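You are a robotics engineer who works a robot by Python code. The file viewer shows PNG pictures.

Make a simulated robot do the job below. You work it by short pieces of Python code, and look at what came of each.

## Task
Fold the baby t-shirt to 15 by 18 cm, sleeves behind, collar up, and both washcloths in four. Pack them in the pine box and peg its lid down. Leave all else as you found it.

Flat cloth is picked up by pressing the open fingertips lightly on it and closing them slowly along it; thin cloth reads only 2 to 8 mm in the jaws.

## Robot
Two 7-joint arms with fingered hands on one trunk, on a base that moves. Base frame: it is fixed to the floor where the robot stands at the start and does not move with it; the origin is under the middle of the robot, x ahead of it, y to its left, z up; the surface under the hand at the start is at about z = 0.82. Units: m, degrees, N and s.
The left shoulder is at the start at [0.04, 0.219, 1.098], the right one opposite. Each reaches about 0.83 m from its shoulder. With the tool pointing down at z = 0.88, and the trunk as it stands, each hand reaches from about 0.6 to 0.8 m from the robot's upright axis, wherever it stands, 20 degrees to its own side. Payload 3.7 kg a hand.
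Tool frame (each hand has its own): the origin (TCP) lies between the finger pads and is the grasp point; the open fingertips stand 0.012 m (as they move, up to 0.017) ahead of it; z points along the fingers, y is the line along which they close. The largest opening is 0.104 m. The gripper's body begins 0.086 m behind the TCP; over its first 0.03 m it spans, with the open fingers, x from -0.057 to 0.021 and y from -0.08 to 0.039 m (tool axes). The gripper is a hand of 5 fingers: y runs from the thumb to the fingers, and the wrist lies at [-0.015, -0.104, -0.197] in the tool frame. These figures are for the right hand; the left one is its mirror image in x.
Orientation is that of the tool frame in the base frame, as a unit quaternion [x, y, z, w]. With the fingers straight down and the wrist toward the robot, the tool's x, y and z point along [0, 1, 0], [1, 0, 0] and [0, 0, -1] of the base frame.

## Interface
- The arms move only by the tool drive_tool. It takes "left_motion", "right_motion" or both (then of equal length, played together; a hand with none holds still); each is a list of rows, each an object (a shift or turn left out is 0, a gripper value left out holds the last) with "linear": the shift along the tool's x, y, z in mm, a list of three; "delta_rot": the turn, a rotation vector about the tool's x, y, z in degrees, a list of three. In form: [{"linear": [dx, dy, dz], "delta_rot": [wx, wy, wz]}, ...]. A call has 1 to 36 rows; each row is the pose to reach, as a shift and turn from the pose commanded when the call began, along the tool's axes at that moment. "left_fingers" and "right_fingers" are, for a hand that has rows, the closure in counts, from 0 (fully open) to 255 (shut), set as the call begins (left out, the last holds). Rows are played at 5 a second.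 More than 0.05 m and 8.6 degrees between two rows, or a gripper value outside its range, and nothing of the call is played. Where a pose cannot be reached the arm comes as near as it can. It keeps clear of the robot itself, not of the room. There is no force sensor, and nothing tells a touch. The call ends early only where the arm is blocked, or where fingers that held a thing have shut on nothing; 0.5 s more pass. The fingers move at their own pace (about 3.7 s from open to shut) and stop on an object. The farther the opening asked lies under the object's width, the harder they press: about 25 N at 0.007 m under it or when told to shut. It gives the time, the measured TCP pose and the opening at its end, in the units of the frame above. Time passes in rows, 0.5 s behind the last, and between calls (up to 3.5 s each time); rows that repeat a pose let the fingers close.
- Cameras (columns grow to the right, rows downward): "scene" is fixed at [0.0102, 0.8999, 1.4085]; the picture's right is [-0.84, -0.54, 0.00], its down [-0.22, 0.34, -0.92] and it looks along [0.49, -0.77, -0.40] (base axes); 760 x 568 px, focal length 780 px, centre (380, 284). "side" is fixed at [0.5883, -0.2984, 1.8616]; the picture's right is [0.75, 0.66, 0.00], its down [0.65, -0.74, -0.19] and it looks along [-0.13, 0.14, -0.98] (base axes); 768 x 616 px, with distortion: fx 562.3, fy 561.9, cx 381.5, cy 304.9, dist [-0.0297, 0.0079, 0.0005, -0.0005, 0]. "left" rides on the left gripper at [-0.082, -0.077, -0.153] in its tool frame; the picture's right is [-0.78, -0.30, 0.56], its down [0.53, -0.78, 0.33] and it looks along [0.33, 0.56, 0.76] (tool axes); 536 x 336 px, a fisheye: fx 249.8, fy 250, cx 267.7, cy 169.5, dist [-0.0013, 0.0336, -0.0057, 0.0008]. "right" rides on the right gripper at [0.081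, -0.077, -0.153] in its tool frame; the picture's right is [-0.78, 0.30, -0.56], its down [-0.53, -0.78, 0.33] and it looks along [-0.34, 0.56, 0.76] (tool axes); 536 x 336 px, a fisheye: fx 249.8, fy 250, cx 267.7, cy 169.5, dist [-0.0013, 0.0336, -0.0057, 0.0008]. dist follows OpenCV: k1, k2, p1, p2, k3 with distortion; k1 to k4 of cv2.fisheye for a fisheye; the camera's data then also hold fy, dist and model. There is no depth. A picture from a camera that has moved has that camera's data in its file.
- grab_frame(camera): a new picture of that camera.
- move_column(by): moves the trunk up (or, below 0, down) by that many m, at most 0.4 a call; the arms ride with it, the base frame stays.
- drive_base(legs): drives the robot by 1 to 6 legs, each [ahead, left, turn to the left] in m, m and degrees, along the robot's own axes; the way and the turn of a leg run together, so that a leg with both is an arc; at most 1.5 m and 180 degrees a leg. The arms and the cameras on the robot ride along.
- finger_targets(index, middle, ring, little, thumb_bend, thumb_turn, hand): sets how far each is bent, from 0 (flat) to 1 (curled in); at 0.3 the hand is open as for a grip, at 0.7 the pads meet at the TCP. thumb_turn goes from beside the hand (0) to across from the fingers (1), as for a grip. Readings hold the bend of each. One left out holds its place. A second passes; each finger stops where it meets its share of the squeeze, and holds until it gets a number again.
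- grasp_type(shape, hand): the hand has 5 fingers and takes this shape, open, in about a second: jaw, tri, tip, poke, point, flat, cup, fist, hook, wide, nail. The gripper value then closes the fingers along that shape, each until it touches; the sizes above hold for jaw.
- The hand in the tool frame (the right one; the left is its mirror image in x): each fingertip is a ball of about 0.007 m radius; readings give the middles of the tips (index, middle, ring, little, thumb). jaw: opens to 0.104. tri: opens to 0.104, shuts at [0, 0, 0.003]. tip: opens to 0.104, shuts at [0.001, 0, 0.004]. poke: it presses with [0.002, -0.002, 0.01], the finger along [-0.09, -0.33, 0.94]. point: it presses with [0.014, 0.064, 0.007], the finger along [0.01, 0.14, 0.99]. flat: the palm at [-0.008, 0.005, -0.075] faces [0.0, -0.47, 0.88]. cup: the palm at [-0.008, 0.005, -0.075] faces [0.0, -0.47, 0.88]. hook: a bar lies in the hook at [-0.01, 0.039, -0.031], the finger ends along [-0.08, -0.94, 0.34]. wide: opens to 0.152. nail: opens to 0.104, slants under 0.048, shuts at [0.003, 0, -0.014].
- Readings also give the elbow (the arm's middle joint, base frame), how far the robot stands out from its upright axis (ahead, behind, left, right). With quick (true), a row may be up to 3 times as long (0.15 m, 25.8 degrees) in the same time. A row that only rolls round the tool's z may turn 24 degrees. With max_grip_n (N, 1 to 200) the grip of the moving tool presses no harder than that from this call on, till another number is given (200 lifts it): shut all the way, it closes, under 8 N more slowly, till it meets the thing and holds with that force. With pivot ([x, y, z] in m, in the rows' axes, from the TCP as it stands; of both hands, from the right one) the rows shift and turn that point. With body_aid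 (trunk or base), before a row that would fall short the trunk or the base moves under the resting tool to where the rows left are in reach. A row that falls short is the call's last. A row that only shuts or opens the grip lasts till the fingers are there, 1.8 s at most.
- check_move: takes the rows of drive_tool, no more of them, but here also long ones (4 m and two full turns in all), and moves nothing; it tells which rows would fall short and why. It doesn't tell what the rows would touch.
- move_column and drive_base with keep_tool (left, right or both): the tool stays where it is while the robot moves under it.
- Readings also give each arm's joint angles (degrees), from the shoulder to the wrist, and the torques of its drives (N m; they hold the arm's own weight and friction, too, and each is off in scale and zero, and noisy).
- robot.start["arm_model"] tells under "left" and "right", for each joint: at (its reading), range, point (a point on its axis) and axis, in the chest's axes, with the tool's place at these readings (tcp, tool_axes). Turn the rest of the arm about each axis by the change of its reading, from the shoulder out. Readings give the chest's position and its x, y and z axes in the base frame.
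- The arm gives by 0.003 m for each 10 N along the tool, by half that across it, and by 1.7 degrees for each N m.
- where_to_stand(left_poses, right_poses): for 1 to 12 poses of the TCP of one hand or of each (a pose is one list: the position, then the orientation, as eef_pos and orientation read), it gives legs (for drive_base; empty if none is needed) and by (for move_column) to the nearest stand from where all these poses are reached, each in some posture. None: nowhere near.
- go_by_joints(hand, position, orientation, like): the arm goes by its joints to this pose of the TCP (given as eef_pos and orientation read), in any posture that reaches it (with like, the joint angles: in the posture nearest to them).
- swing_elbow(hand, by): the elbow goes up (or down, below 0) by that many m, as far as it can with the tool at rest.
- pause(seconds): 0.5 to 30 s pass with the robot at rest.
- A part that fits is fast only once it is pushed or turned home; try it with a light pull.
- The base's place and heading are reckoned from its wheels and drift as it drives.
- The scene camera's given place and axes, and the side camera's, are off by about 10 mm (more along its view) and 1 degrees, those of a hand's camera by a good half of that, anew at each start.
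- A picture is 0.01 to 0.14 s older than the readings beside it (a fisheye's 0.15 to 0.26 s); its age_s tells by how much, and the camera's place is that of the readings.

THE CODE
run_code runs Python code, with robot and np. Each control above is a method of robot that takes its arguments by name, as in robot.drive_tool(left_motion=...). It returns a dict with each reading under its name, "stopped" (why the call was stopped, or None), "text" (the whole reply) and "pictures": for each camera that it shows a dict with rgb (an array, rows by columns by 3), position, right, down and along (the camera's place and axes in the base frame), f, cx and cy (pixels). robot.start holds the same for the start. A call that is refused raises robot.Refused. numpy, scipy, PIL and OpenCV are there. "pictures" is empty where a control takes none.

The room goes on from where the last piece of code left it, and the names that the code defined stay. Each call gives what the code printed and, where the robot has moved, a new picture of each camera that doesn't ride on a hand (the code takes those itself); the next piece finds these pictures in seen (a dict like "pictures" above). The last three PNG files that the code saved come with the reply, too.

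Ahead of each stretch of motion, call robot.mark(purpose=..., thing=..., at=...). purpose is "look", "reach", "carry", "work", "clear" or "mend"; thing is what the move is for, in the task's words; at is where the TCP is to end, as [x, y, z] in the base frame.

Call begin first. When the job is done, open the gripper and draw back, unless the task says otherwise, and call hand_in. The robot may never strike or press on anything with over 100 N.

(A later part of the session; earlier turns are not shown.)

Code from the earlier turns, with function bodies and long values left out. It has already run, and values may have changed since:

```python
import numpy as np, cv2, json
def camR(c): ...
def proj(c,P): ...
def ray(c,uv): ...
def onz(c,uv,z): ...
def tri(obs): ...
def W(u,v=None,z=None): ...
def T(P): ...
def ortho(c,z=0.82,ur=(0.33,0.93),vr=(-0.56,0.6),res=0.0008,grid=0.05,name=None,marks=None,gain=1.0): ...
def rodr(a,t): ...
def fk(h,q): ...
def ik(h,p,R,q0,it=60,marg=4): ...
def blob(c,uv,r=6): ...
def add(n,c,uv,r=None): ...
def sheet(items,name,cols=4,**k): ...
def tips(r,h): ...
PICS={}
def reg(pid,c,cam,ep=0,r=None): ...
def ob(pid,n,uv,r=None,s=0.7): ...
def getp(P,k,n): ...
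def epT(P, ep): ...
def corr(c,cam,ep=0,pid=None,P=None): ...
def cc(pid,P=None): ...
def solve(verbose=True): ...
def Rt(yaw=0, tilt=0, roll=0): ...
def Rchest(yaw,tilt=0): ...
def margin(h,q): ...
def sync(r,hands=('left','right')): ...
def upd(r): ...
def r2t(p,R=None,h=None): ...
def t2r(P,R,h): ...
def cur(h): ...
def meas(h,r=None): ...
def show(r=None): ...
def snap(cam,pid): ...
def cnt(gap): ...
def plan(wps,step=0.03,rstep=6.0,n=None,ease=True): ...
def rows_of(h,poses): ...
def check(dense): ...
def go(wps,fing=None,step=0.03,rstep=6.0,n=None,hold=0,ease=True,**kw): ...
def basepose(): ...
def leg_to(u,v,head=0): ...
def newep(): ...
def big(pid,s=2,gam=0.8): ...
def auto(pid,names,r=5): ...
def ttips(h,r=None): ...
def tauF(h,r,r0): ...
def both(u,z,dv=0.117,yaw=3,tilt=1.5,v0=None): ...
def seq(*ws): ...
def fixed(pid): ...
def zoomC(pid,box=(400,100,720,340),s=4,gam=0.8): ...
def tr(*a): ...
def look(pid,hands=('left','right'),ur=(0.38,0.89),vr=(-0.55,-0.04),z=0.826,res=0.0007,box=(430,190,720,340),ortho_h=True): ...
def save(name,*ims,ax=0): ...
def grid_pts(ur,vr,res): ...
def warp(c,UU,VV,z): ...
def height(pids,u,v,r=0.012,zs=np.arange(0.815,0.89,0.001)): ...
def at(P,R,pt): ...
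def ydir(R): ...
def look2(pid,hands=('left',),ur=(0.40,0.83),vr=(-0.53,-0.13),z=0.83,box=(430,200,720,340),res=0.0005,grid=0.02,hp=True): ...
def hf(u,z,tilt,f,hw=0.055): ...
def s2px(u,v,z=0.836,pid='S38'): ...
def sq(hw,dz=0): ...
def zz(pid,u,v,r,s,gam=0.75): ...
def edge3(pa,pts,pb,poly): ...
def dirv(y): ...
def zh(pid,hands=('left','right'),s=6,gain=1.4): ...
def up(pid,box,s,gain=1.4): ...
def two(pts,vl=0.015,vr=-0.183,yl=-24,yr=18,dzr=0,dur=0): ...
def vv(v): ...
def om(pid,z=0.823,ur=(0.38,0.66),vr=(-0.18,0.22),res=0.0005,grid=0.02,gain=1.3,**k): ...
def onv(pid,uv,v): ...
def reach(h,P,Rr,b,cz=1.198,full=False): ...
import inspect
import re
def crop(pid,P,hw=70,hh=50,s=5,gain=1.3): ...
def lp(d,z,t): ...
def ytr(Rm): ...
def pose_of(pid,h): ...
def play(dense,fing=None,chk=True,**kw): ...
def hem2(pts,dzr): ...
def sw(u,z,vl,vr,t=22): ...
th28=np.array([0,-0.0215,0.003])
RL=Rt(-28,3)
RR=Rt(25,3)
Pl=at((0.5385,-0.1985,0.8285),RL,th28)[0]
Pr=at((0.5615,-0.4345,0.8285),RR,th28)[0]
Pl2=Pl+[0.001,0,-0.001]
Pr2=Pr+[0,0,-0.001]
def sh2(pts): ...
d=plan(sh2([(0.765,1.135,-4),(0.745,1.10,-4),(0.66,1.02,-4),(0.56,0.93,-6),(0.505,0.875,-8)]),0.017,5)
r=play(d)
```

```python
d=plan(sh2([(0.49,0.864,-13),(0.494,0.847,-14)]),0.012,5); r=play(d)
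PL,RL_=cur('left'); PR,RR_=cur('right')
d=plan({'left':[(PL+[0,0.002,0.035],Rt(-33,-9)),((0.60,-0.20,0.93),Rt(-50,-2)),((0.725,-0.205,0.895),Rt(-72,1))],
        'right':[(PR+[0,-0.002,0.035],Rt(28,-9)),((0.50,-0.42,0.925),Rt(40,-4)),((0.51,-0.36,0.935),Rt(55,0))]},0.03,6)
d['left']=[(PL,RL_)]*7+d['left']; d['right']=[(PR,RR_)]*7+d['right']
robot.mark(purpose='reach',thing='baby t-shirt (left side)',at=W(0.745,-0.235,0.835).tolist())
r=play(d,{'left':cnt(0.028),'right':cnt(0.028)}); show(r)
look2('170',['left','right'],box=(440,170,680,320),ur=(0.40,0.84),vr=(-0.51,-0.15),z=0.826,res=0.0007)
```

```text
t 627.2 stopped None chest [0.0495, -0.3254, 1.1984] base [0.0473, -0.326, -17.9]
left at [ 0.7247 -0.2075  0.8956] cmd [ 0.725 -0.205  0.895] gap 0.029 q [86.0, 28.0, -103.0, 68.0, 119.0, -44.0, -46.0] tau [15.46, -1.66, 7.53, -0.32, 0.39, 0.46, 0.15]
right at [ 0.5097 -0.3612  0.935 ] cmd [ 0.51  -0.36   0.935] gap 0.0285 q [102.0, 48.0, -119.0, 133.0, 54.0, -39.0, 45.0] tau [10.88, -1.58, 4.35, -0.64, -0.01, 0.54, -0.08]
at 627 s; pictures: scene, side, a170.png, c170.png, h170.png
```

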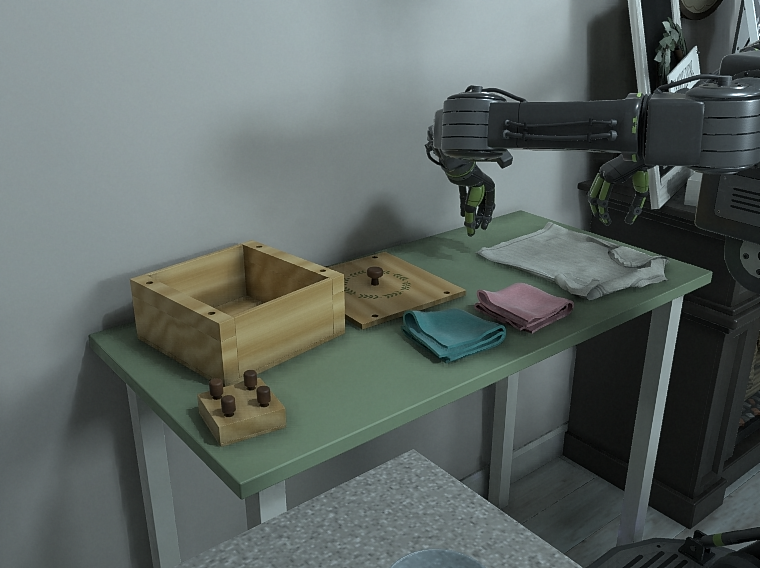

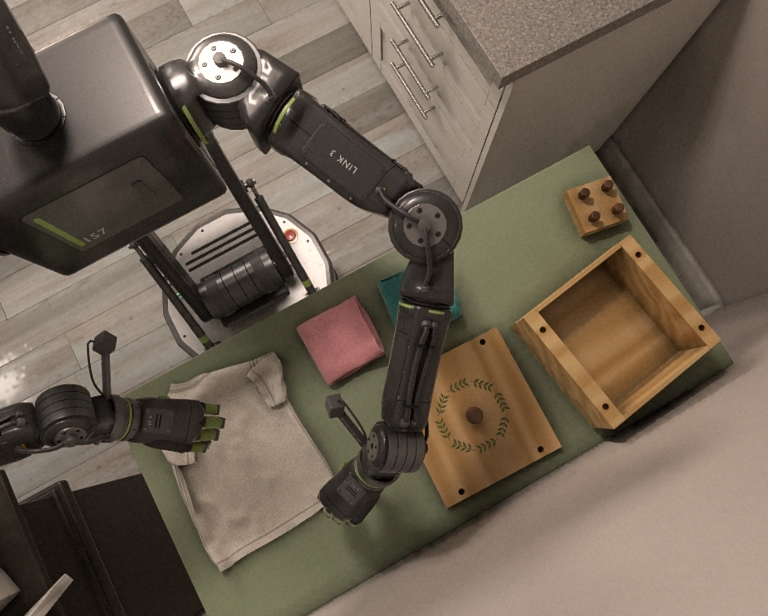

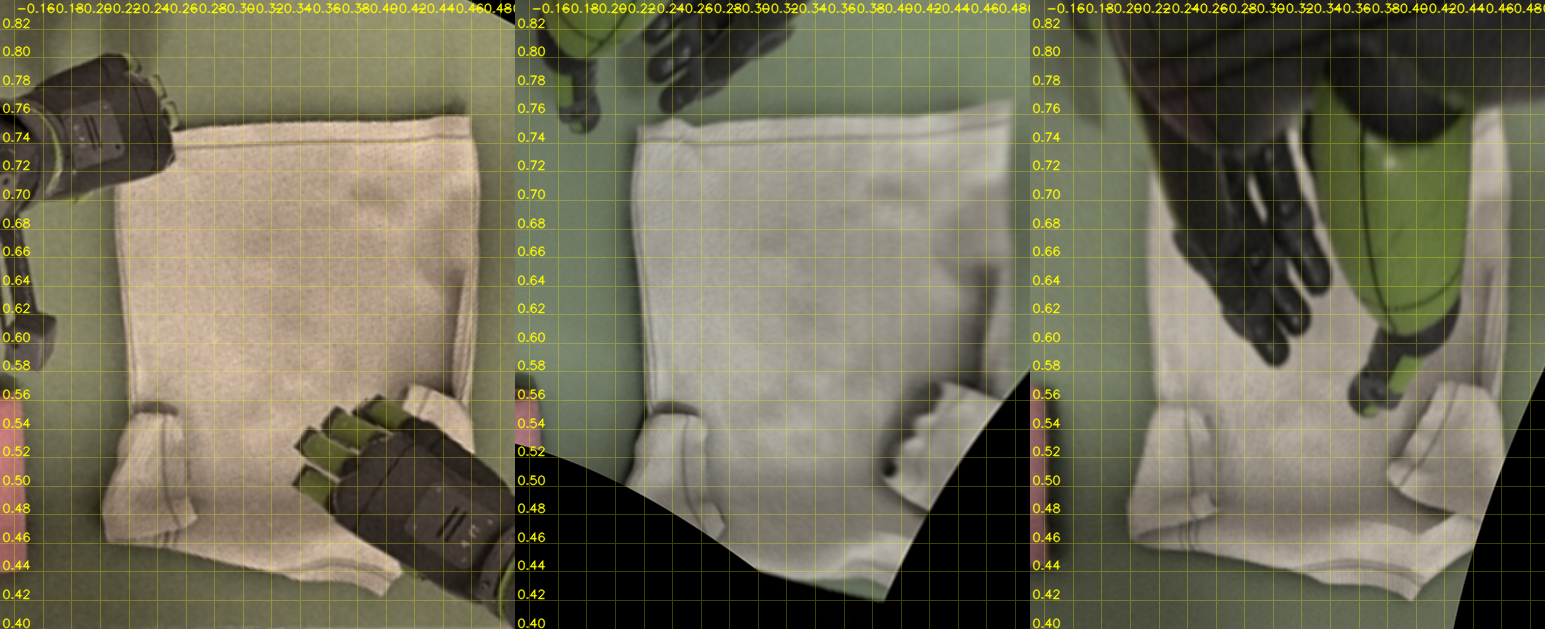

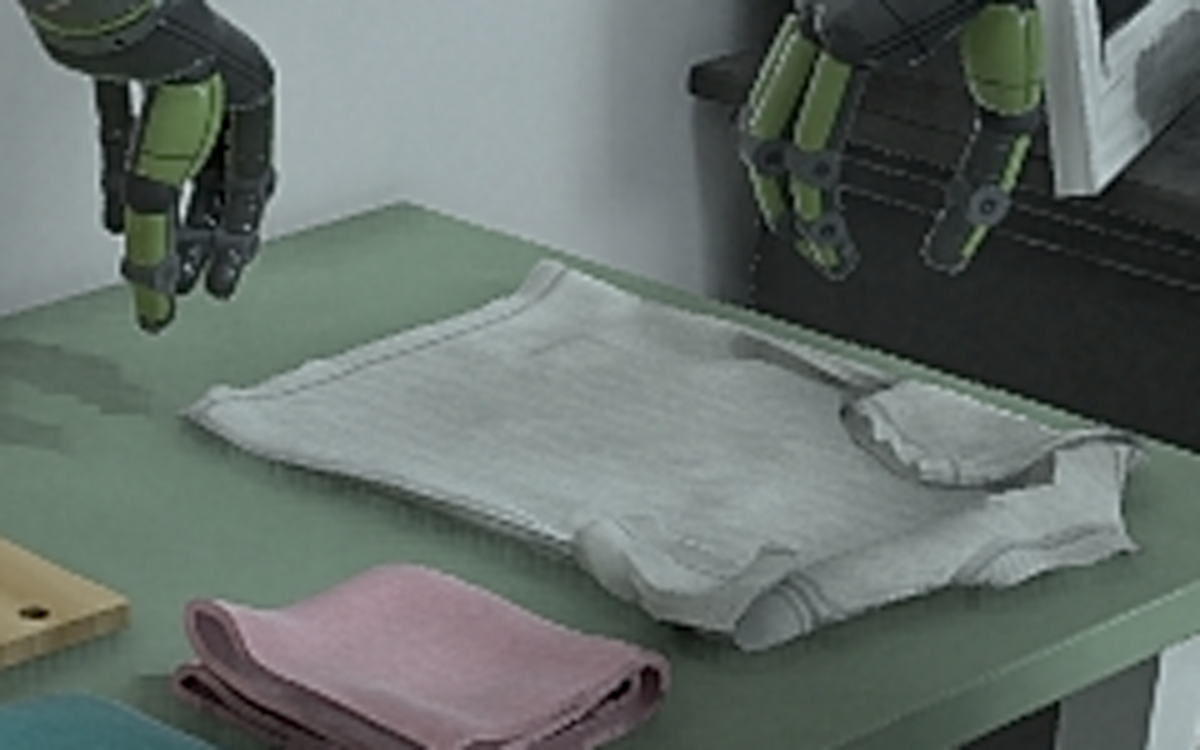

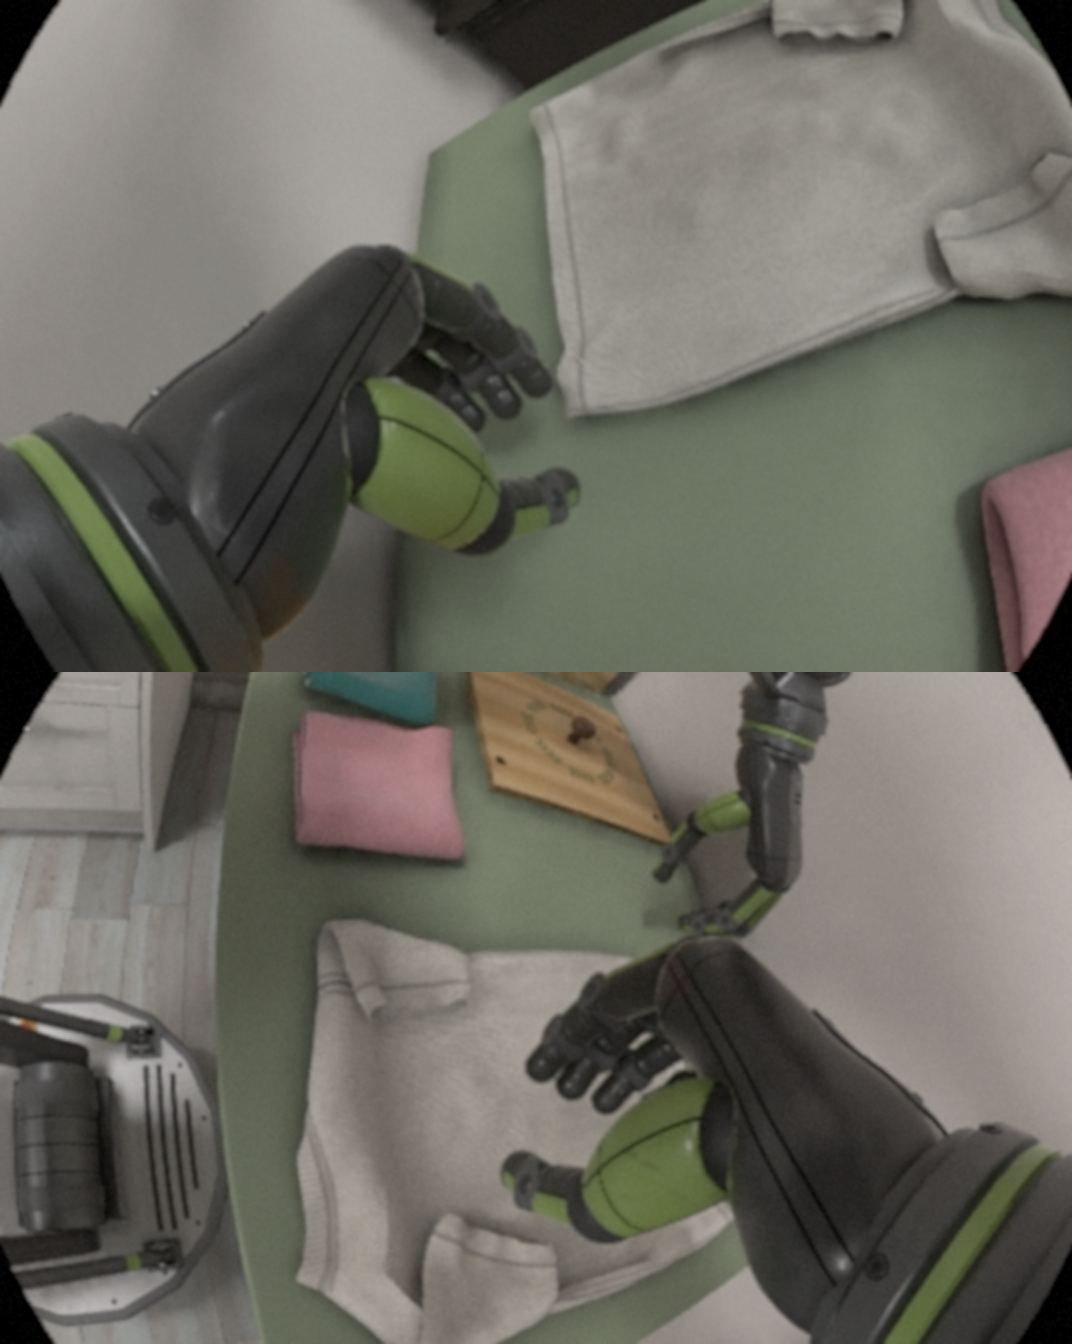

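```python
print([k for k in PICS if re.match(r'[LR](2[1-9]|3[0-2])',k)])
ims=[]
for k in ['R28','R29','R30','R31','R32','L26','L27','L31']:
    if k in PICS:
        im=np.clip(PICS[k]['c']['rgb'][:,60:480]*1.2,0,255).astype(np.uint8).copy(); cv2.putText(im,k,(10,30),0,0.8,(255,0,0),2); ims.append(im)
while len(ims)%4: ims.append(ims[0]*0)
save('a.png',*[np.concatenate(ims[i:i+4],1) for i in range(0,len(ims),4)])
save('b.png',up('R170',(140,110,260,200),9,1.25))
save('c.png',up('C170',(545,250,625,310),12,1.25))
```

```text
['R21', 'L22', 'R22', 'L23', 'R23', 'L24', 'R24', 'L25', 'L26', 'L27', 'R27', 'R28', 'L28', 'R29', 'L29', 'R30', 'R31', 'L32', 'R32']
at 627 s; pictures: a.png, b.png, c.png
```

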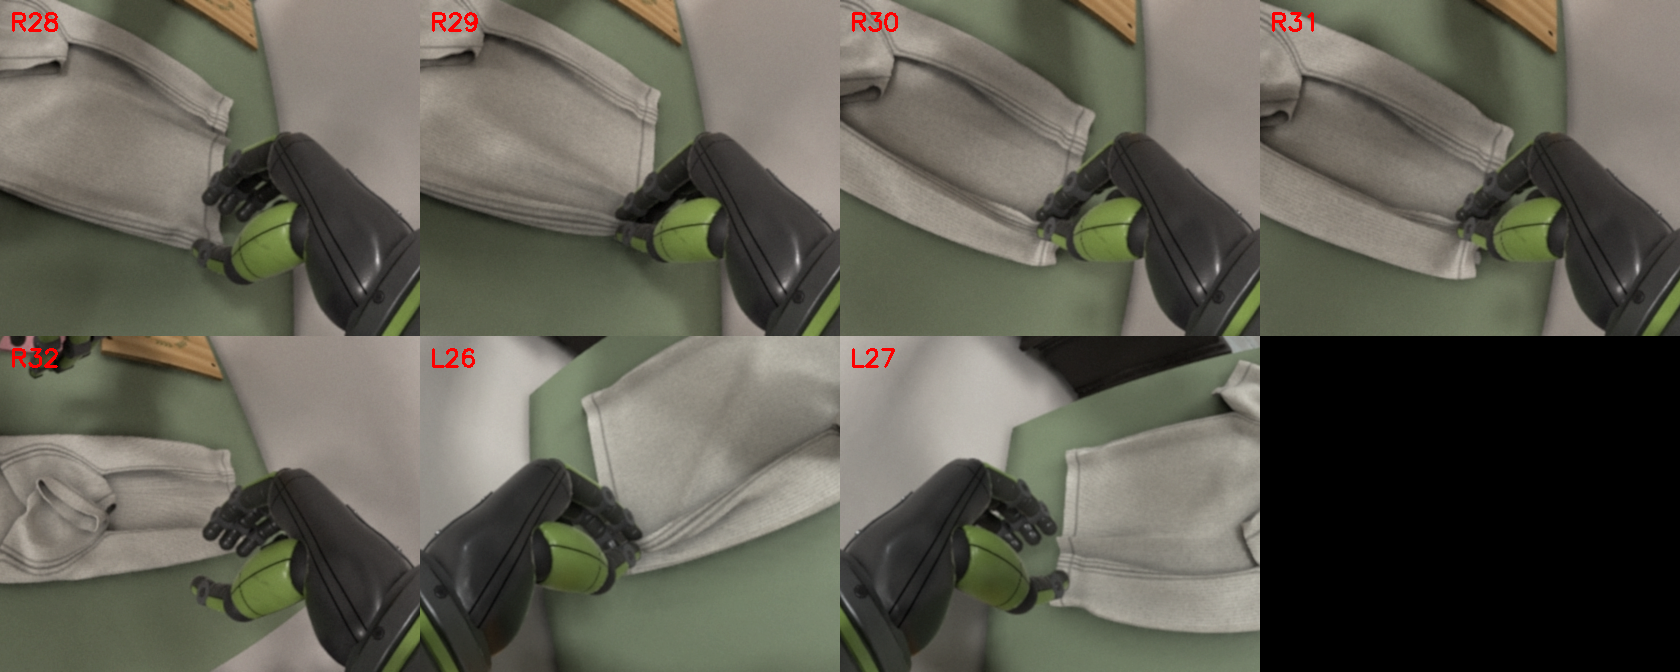

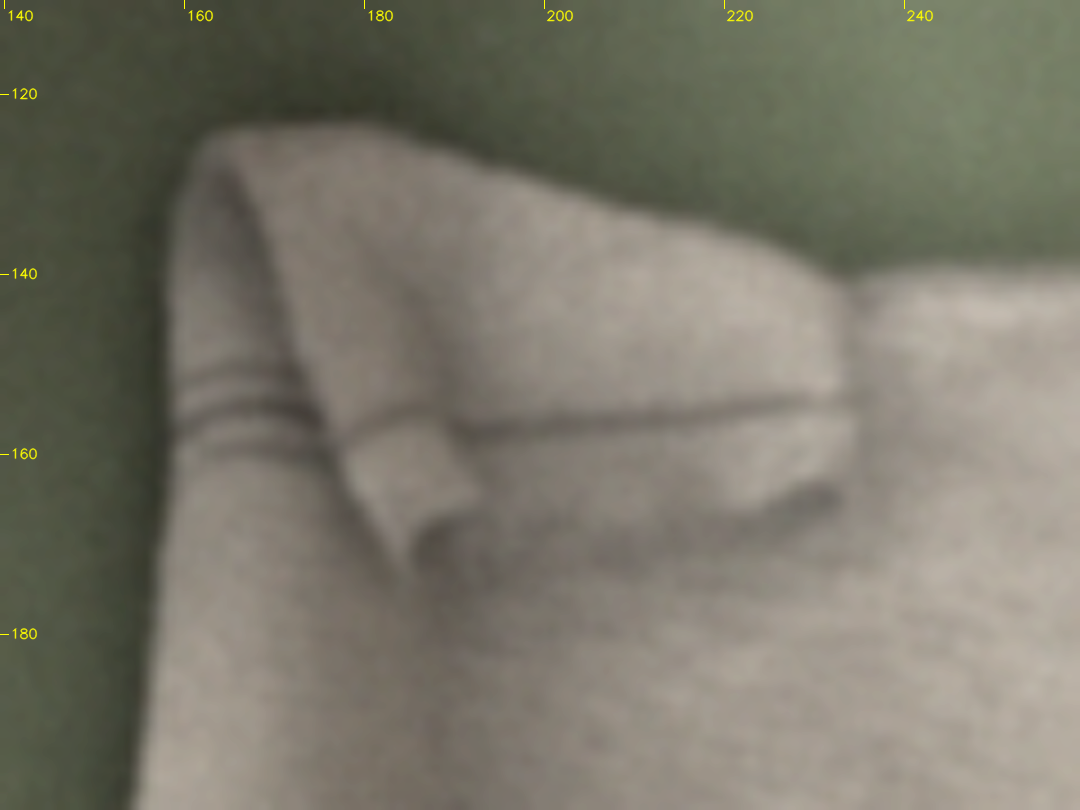

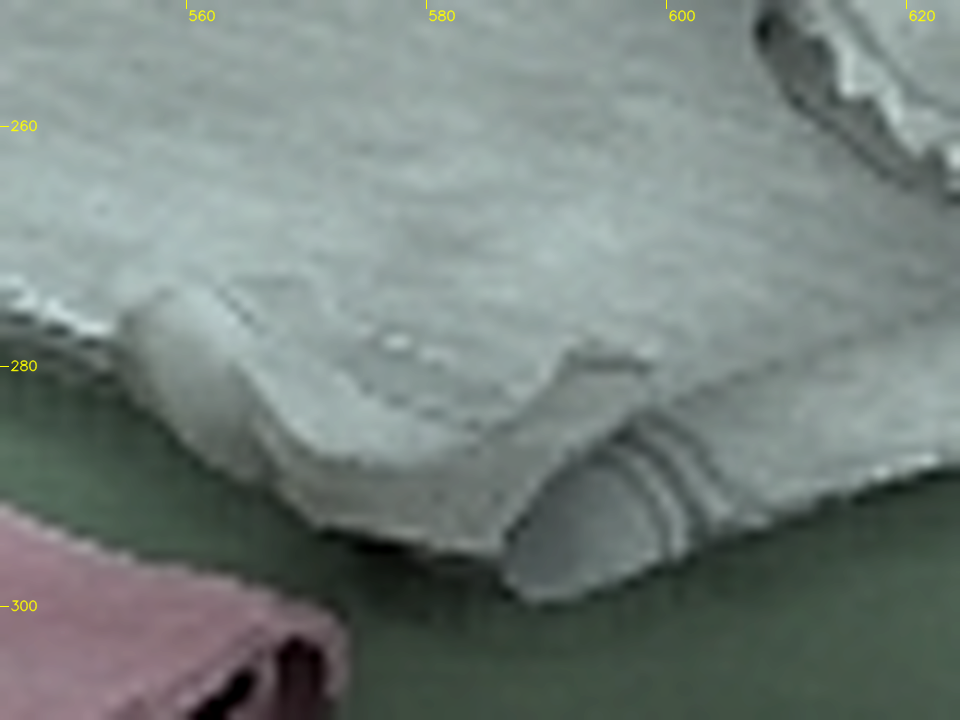

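```python
save('s.png',up('S170',(235,345,300,415),12,1.25))
print('cuff corner');tr(('R170',(184,172)),('C170',(598.5,280)))
print('ridge top');tr(('R170',(188,166)),('C170',(592,279)))
print('fold corner');tr(('R170',(163,126)),('C170',(587,296)))
print('armpit cuff');tr(('R170',(234,166)),('C170',(563,273)))
print('wave');tr(('R170',(168,155)),('C170',(600,287)))
print('hem',T(onz(cc('L170'),np.array([284.,208.5]),0.828)));tr(('L170',(284,208.5)),('C170',(476,254)))
```

```text
cuff corner
[ 0.4815 -0.2848  0.8381] [[1.6, -1.0], [1.0, 0.6]]
ridge top
[ 0.4886 -0.2772  0.8387] [[2.9, -1.7], [1.8, 1.1]]
fold corner
[ 0.4621 -0.225   0.8308] [[0.3, -0.2], [0.2, 0.1]]
armpit cuff
[ 0.5532 -0.275   0.8296] [[2.6, -1.5], [1.5, 1.3]]
wave
[ 0.4642 -0.2645  0.8364] [[0.6, -0.3], [0.4, 0.2]]
hem [ 0.7499 -0.2345  0.828 ]
[ 0.7534 -0.2384  0.8193] [[1.2, -1.1], [-0.8, -0.3]]
at 627 s; pictures: s.png
```

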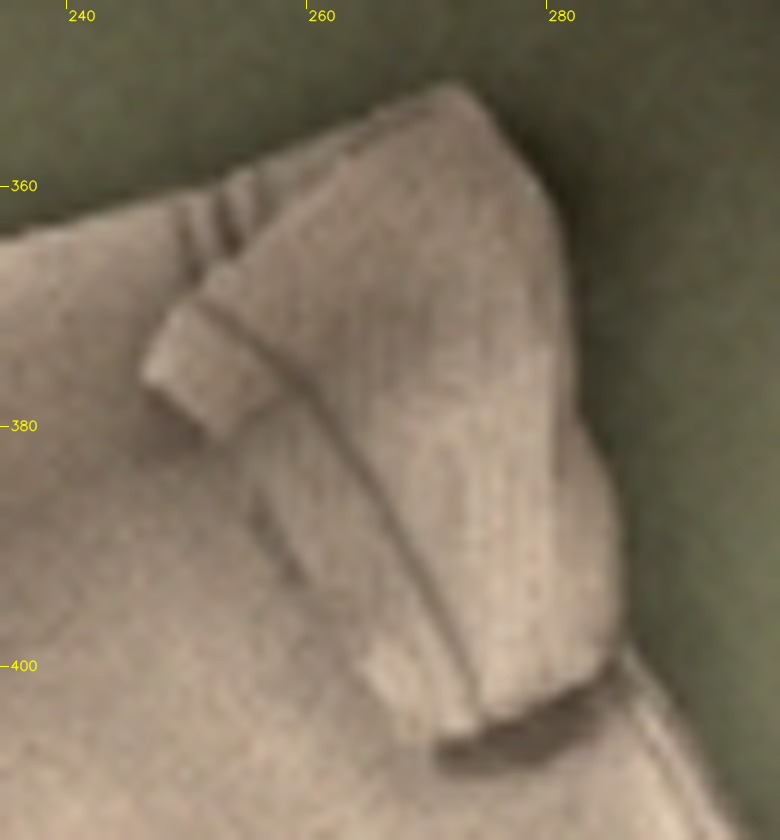

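```python
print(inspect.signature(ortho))
def om2(pid,z=0.826,ur=(0.40,0.80),vr=(-0.52,-0.18),res=0.0005,gain=1.3,g=0.02):
    im=ortho(cc(pid),z=z,ur=ur,vr=vr,res=res,grid=100,gain=gain).copy(); ov=im.copy()
    for v in np.arange(np.ceil(vr[0]/g-1e-6)*g,vr[1]+1e-9,g):
        x=int(round((vr[1]-v)/res)); cv2.line(ov,(x,14),(x,im.shape[0]),(255,255,0),1)
    for u in np.arange(np.ceil(ur[0]/g-1e-6)*g,ur[1]+1e-9,g):
        y=int(round((ur[1]-u)/res)); cv2.line(ov,(20,y),(im.shape[1],y),(255,255,0),1)
    im=cv2.addWeighted(ov,0.25,im,0.75,0)
    for v in np.arange(np.ceil(vr[0]/g-1e-6)*g,vr[1]+1e-9,g):
        x=int(round((vr[1]-v)/res)); s='%d'%abs(round(v*100)); cv2.putText(im,s,(x-4*len(s),11),0,0.4,(0,255,255),1,cv2.LINE_AA)
    for u in np.arange(np.ceil(ur[0]/g-1e-6)*g,ur[1]+1e-9,g):
        y=int(round((ur[1]-u)/res)); cv2.putText(im,'%d'%round(u*100),(1,y+4),0,0.4,(0,255,255),1,cv2.LINE_AA)
    return im
def look3(pid,hands=('left','right'),box=(440,170,680,320),hp=True,maps=('S',),**kw):
    fixed(pid)
    for h in hands: snap(h,h[0].upper()+pid)
    save('a.png',*[om2(m+pid,**kw) for m in maps],ax=1)
    if box: save('c.png',up('C'+pid,box,5,1.2))
    if hp and hands: save('h.png',*[big(h[0].upper()+pid) for h in hands])
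save('a.png',om2('S170'),om2('R170'),ax=1)
```

```text
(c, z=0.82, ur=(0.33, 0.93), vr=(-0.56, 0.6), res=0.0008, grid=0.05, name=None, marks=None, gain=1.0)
at 627 s; pictures: a.png
```

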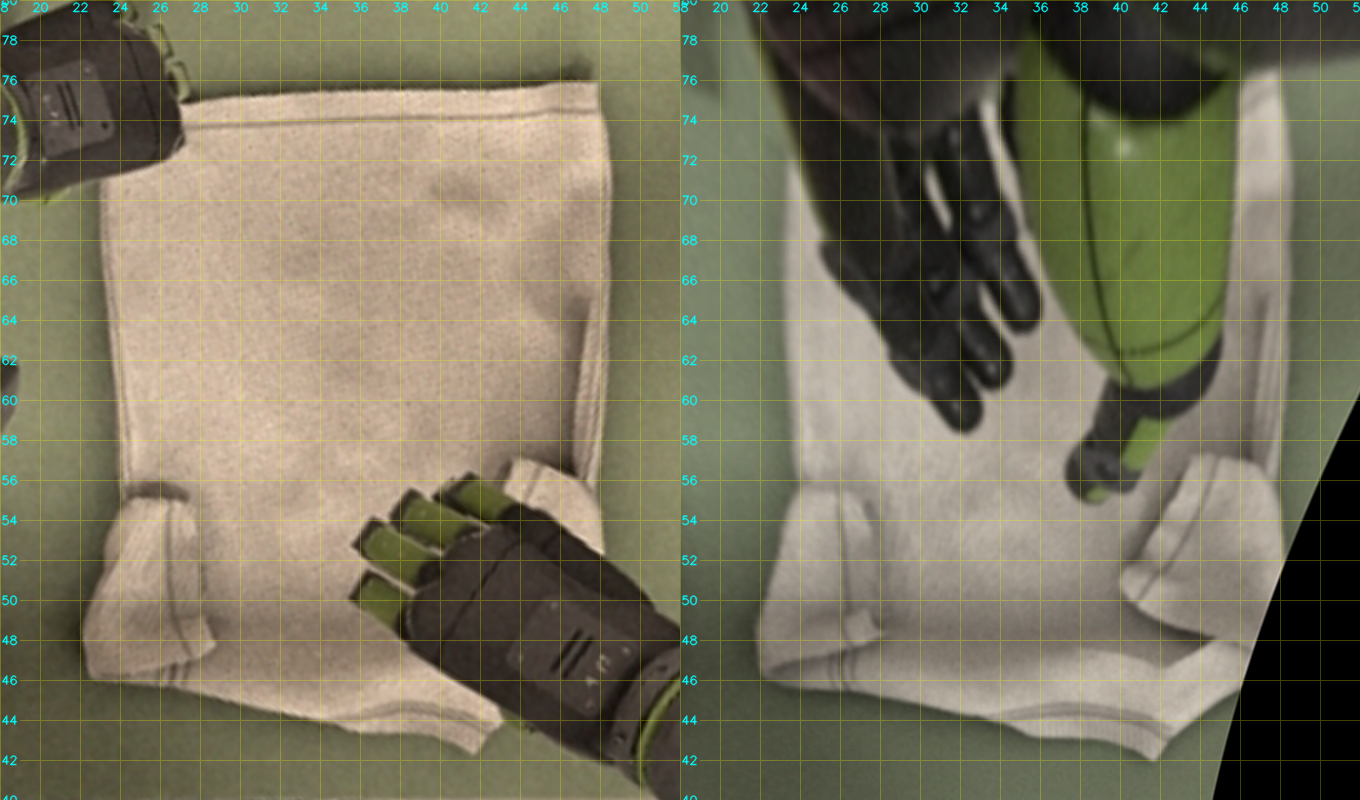

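```python
RL=Rt(-78,2); RR=Rt(78,-1)
Pl=at((0.732,-0.2355,0.8288),RL,th28)[0]; Pr=at((0.487,-0.297,0.8335),RR,th28)[0]; print(Pl,Pr)
d=plan({'left':[(Pl+[0,0.01,0.035],RL),(Pl+[0,0,0.012],RL),(Pl,RL)],'right':[(Pr+[0.003,-0.015,0.05],Rt(72,0)),(Pr+[0,0,0.018],RR),(Pr,RR)]},0.02,5)
robot.mark(purpose='reach',thing='baby t-shirt (left side)',at=W(*Pr).tolist())
r=play(d); print(meas('left'),meas('right')); print(ttips('left')[[0,1,4]],ttips('right')[[0,1,4]])
snap('left','L171'); snap('right','R171'); save('h.png',up('L171',(190,140,360,300),4.5,1.3),up('R171',(176,140,346,300),4.5,1.3),ax=1)
```

```text
[ 0.7364 -0.2564  0.8325] [ 0.4915 -0.2759  0.8361]
[ 0.7367 -0.2589  0.8367] [ 0.4912 -0.2777  0.8366]
[[ 0.7351 -0.2807  0.8335]
 [ 0.7522 -0.2775  0.8338]
 [ 0.7318 -0.238   0.8331]] [[ 0.4888 -0.2555  0.8323]
 [ 0.5067 -0.2602  0.8324]
 [ 0.4867 -0.299   0.8336]]
at 630 s; pictures: scene, side, h.png
```

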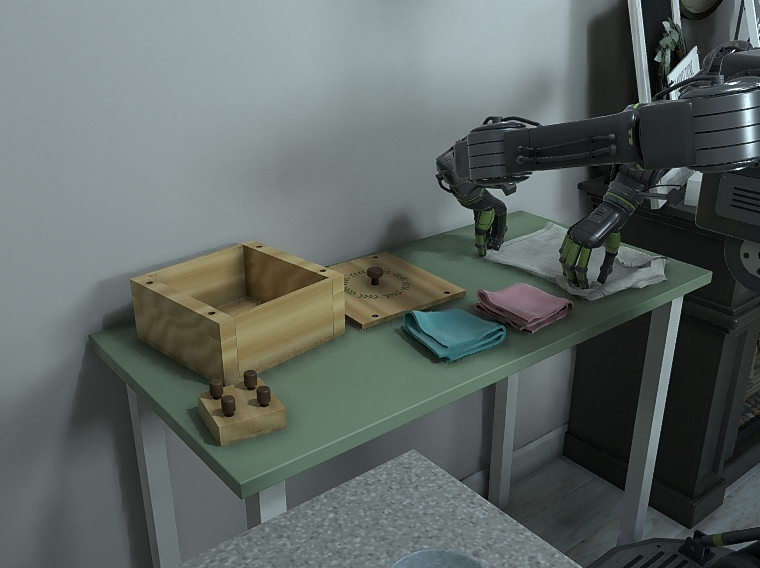

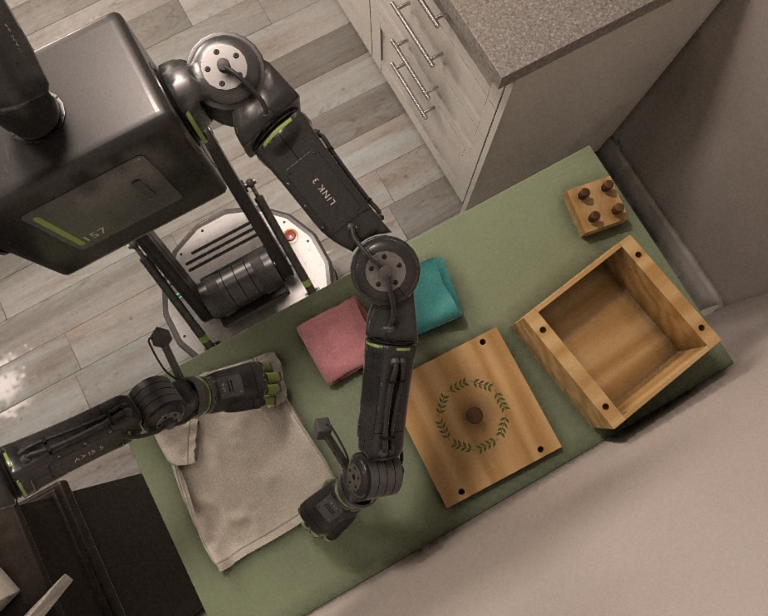

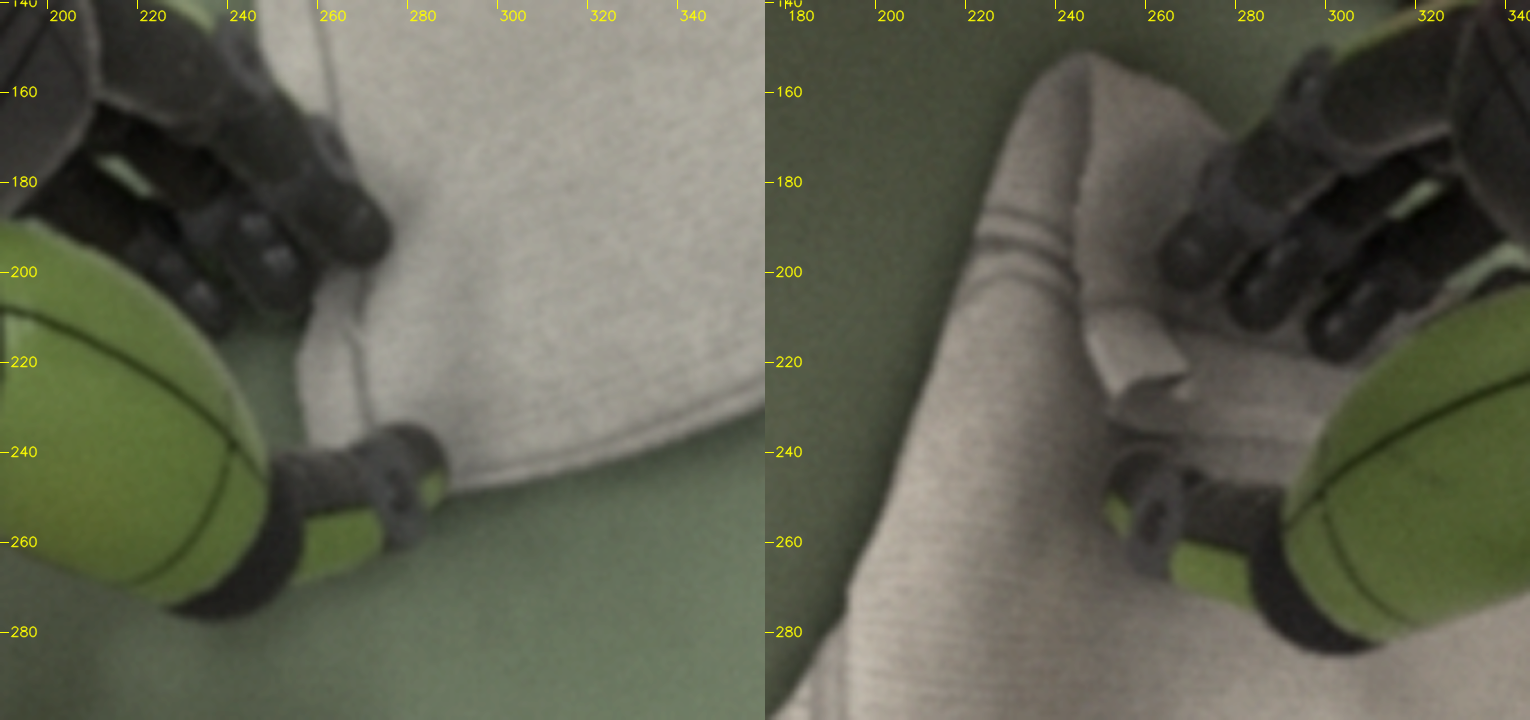

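```python
import inspect
show()
```

```text
t 630.5 stopped None chest [0.049, -0.3246, 1.1997] base [0.0473, -0.326, -17.9]
left at [ 0.7367 -0.2589  0.8367] cmd [ 0.7364 -0.2564  0.8325] gap 0.0276 q [76.0, 15.0, -97.0, 50.0, 120.0, -47.0, -60.0] tau [13.32, -1.28, 4.79, 0.33, 0.03, 0.45, 0.07]
right at [ 0.4912 -0.2777  0.8366] cmd [ 0.4915 -0.2759  0.8361] gap 0.0288 q [90.0, 28.0, -124.0, 116.0, 53.0, -26.0, 31.0] tau [13.31, 0.0, 4.01, 0.24, 0.12, 0.42, -0.04]
at 630 s; pictures: none, as the robot has not moved
```

```python
look3('172',maps=('S',))
print(ttips('left'));print(ttips('right'))
```

```text
[[ 0.7351 -0.2807  0.8335]
 [ 0.7522 -0.2775  0.8338]
 [ 0.7675 -0.2738  0.8383]
 [ 0.7839 -0.2733  0.8491]
 [ 0.7318 -0.238   0.8331]]
[[ 0.4888 -0.2555  0.8323]
 [ 0.5067 -0.2602  0.8324]
 [ 0.5222 -0.2617  0.8363]
 [ 0.538  -0.2636  0.8483]
 [ 0.4867 -0.299   0.8336]]
at 630 s; pictures: a.png, c.png, h.png
```

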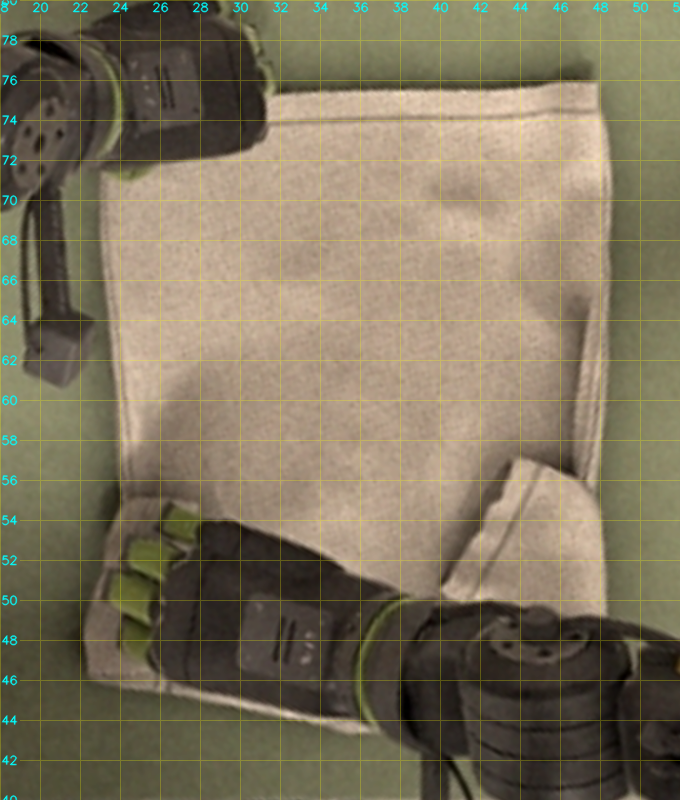

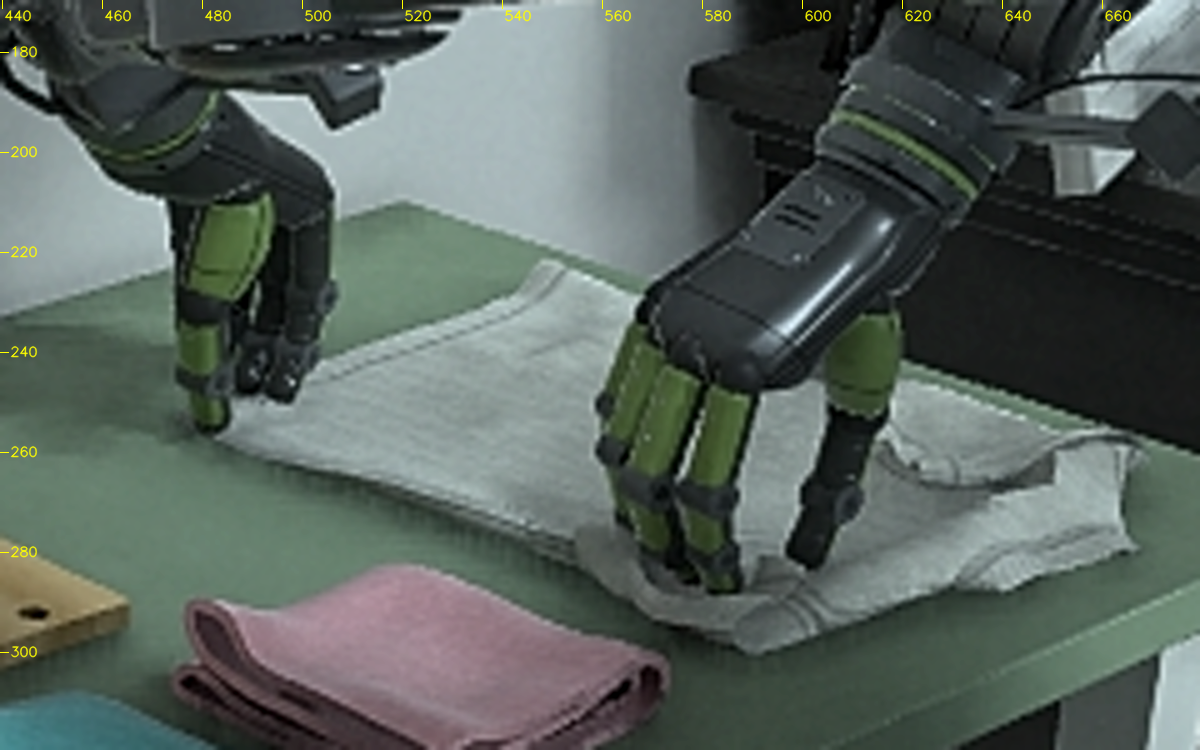

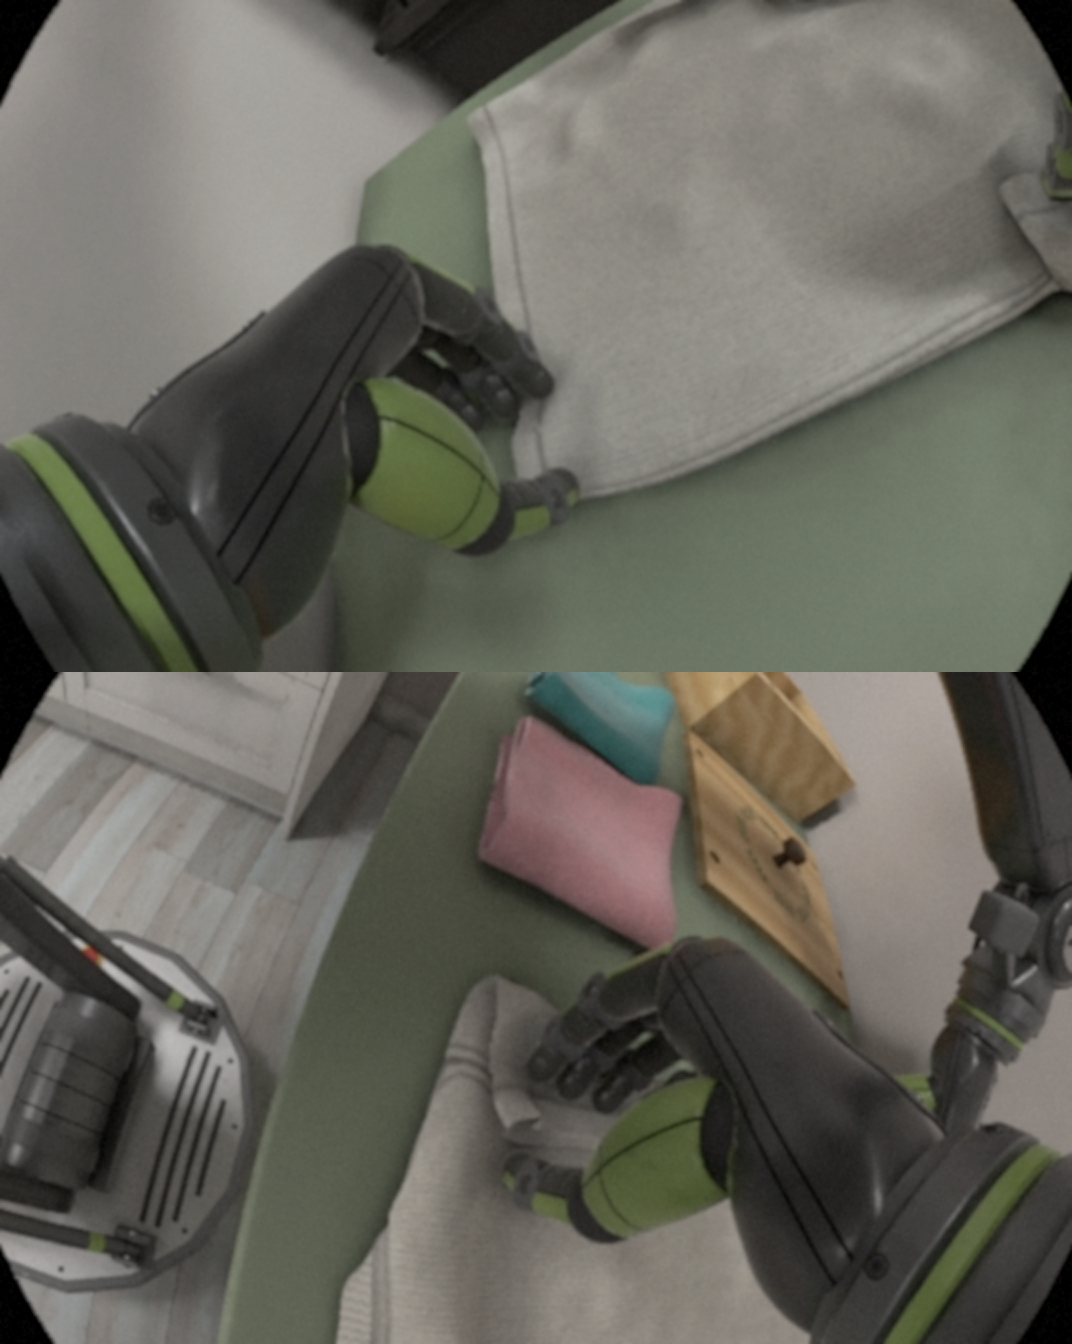

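```python
robot.mark(purpose='work',thing='baby t-shirt',at=W(0.4944,-0.2622,0.8361).tolist())
Pl=np.array(cur('left')[0]); Pr=np.array(cur('right')[0])
yv=T(RR[:,1]); print(yv)
d={'left':[(Pl+np.array([0,0,0.001]),RL)]*7,'right':[(Pr+np.array([yv[0],yv[1],0])*0.014*min(1,(i+1)/5),RR) for i in range(7)]}
r=play(d,fing={'left':255,'right':255}); show()
look3('173')
```

```text
[ 0.2079  0.978  -0.0175]
t 632.3 stopped None chest [0.0493, -0.3246, 1.1997] base [0.0473, -0.326, -17.9]
left at [ 0.7365 -0.2592  0.8368] cmd [ 0.7364 -0.2564  0.8335] gap 0.0 q [76.0, 15.0, -97.0, 50.0, 120.0, -47.0, -60.0] tau [13.38, -1.67, 4.6, -0.02, 0.16, -0.01, 0.05]
right at [ 0.4944 -0.2642  0.8361] cmd [ 0.4944 -0.2622  0.8361] gap 0.0 q [89.0, 25.0, -123.0, 114.0, 53.0, -26.0, 31.0] tau [12.78, -0.05, 4.06, -0.02, 0.05, 0.52, -0.06]
at 633 s; pictures: scene, side, a.png, c.png, h.png
```

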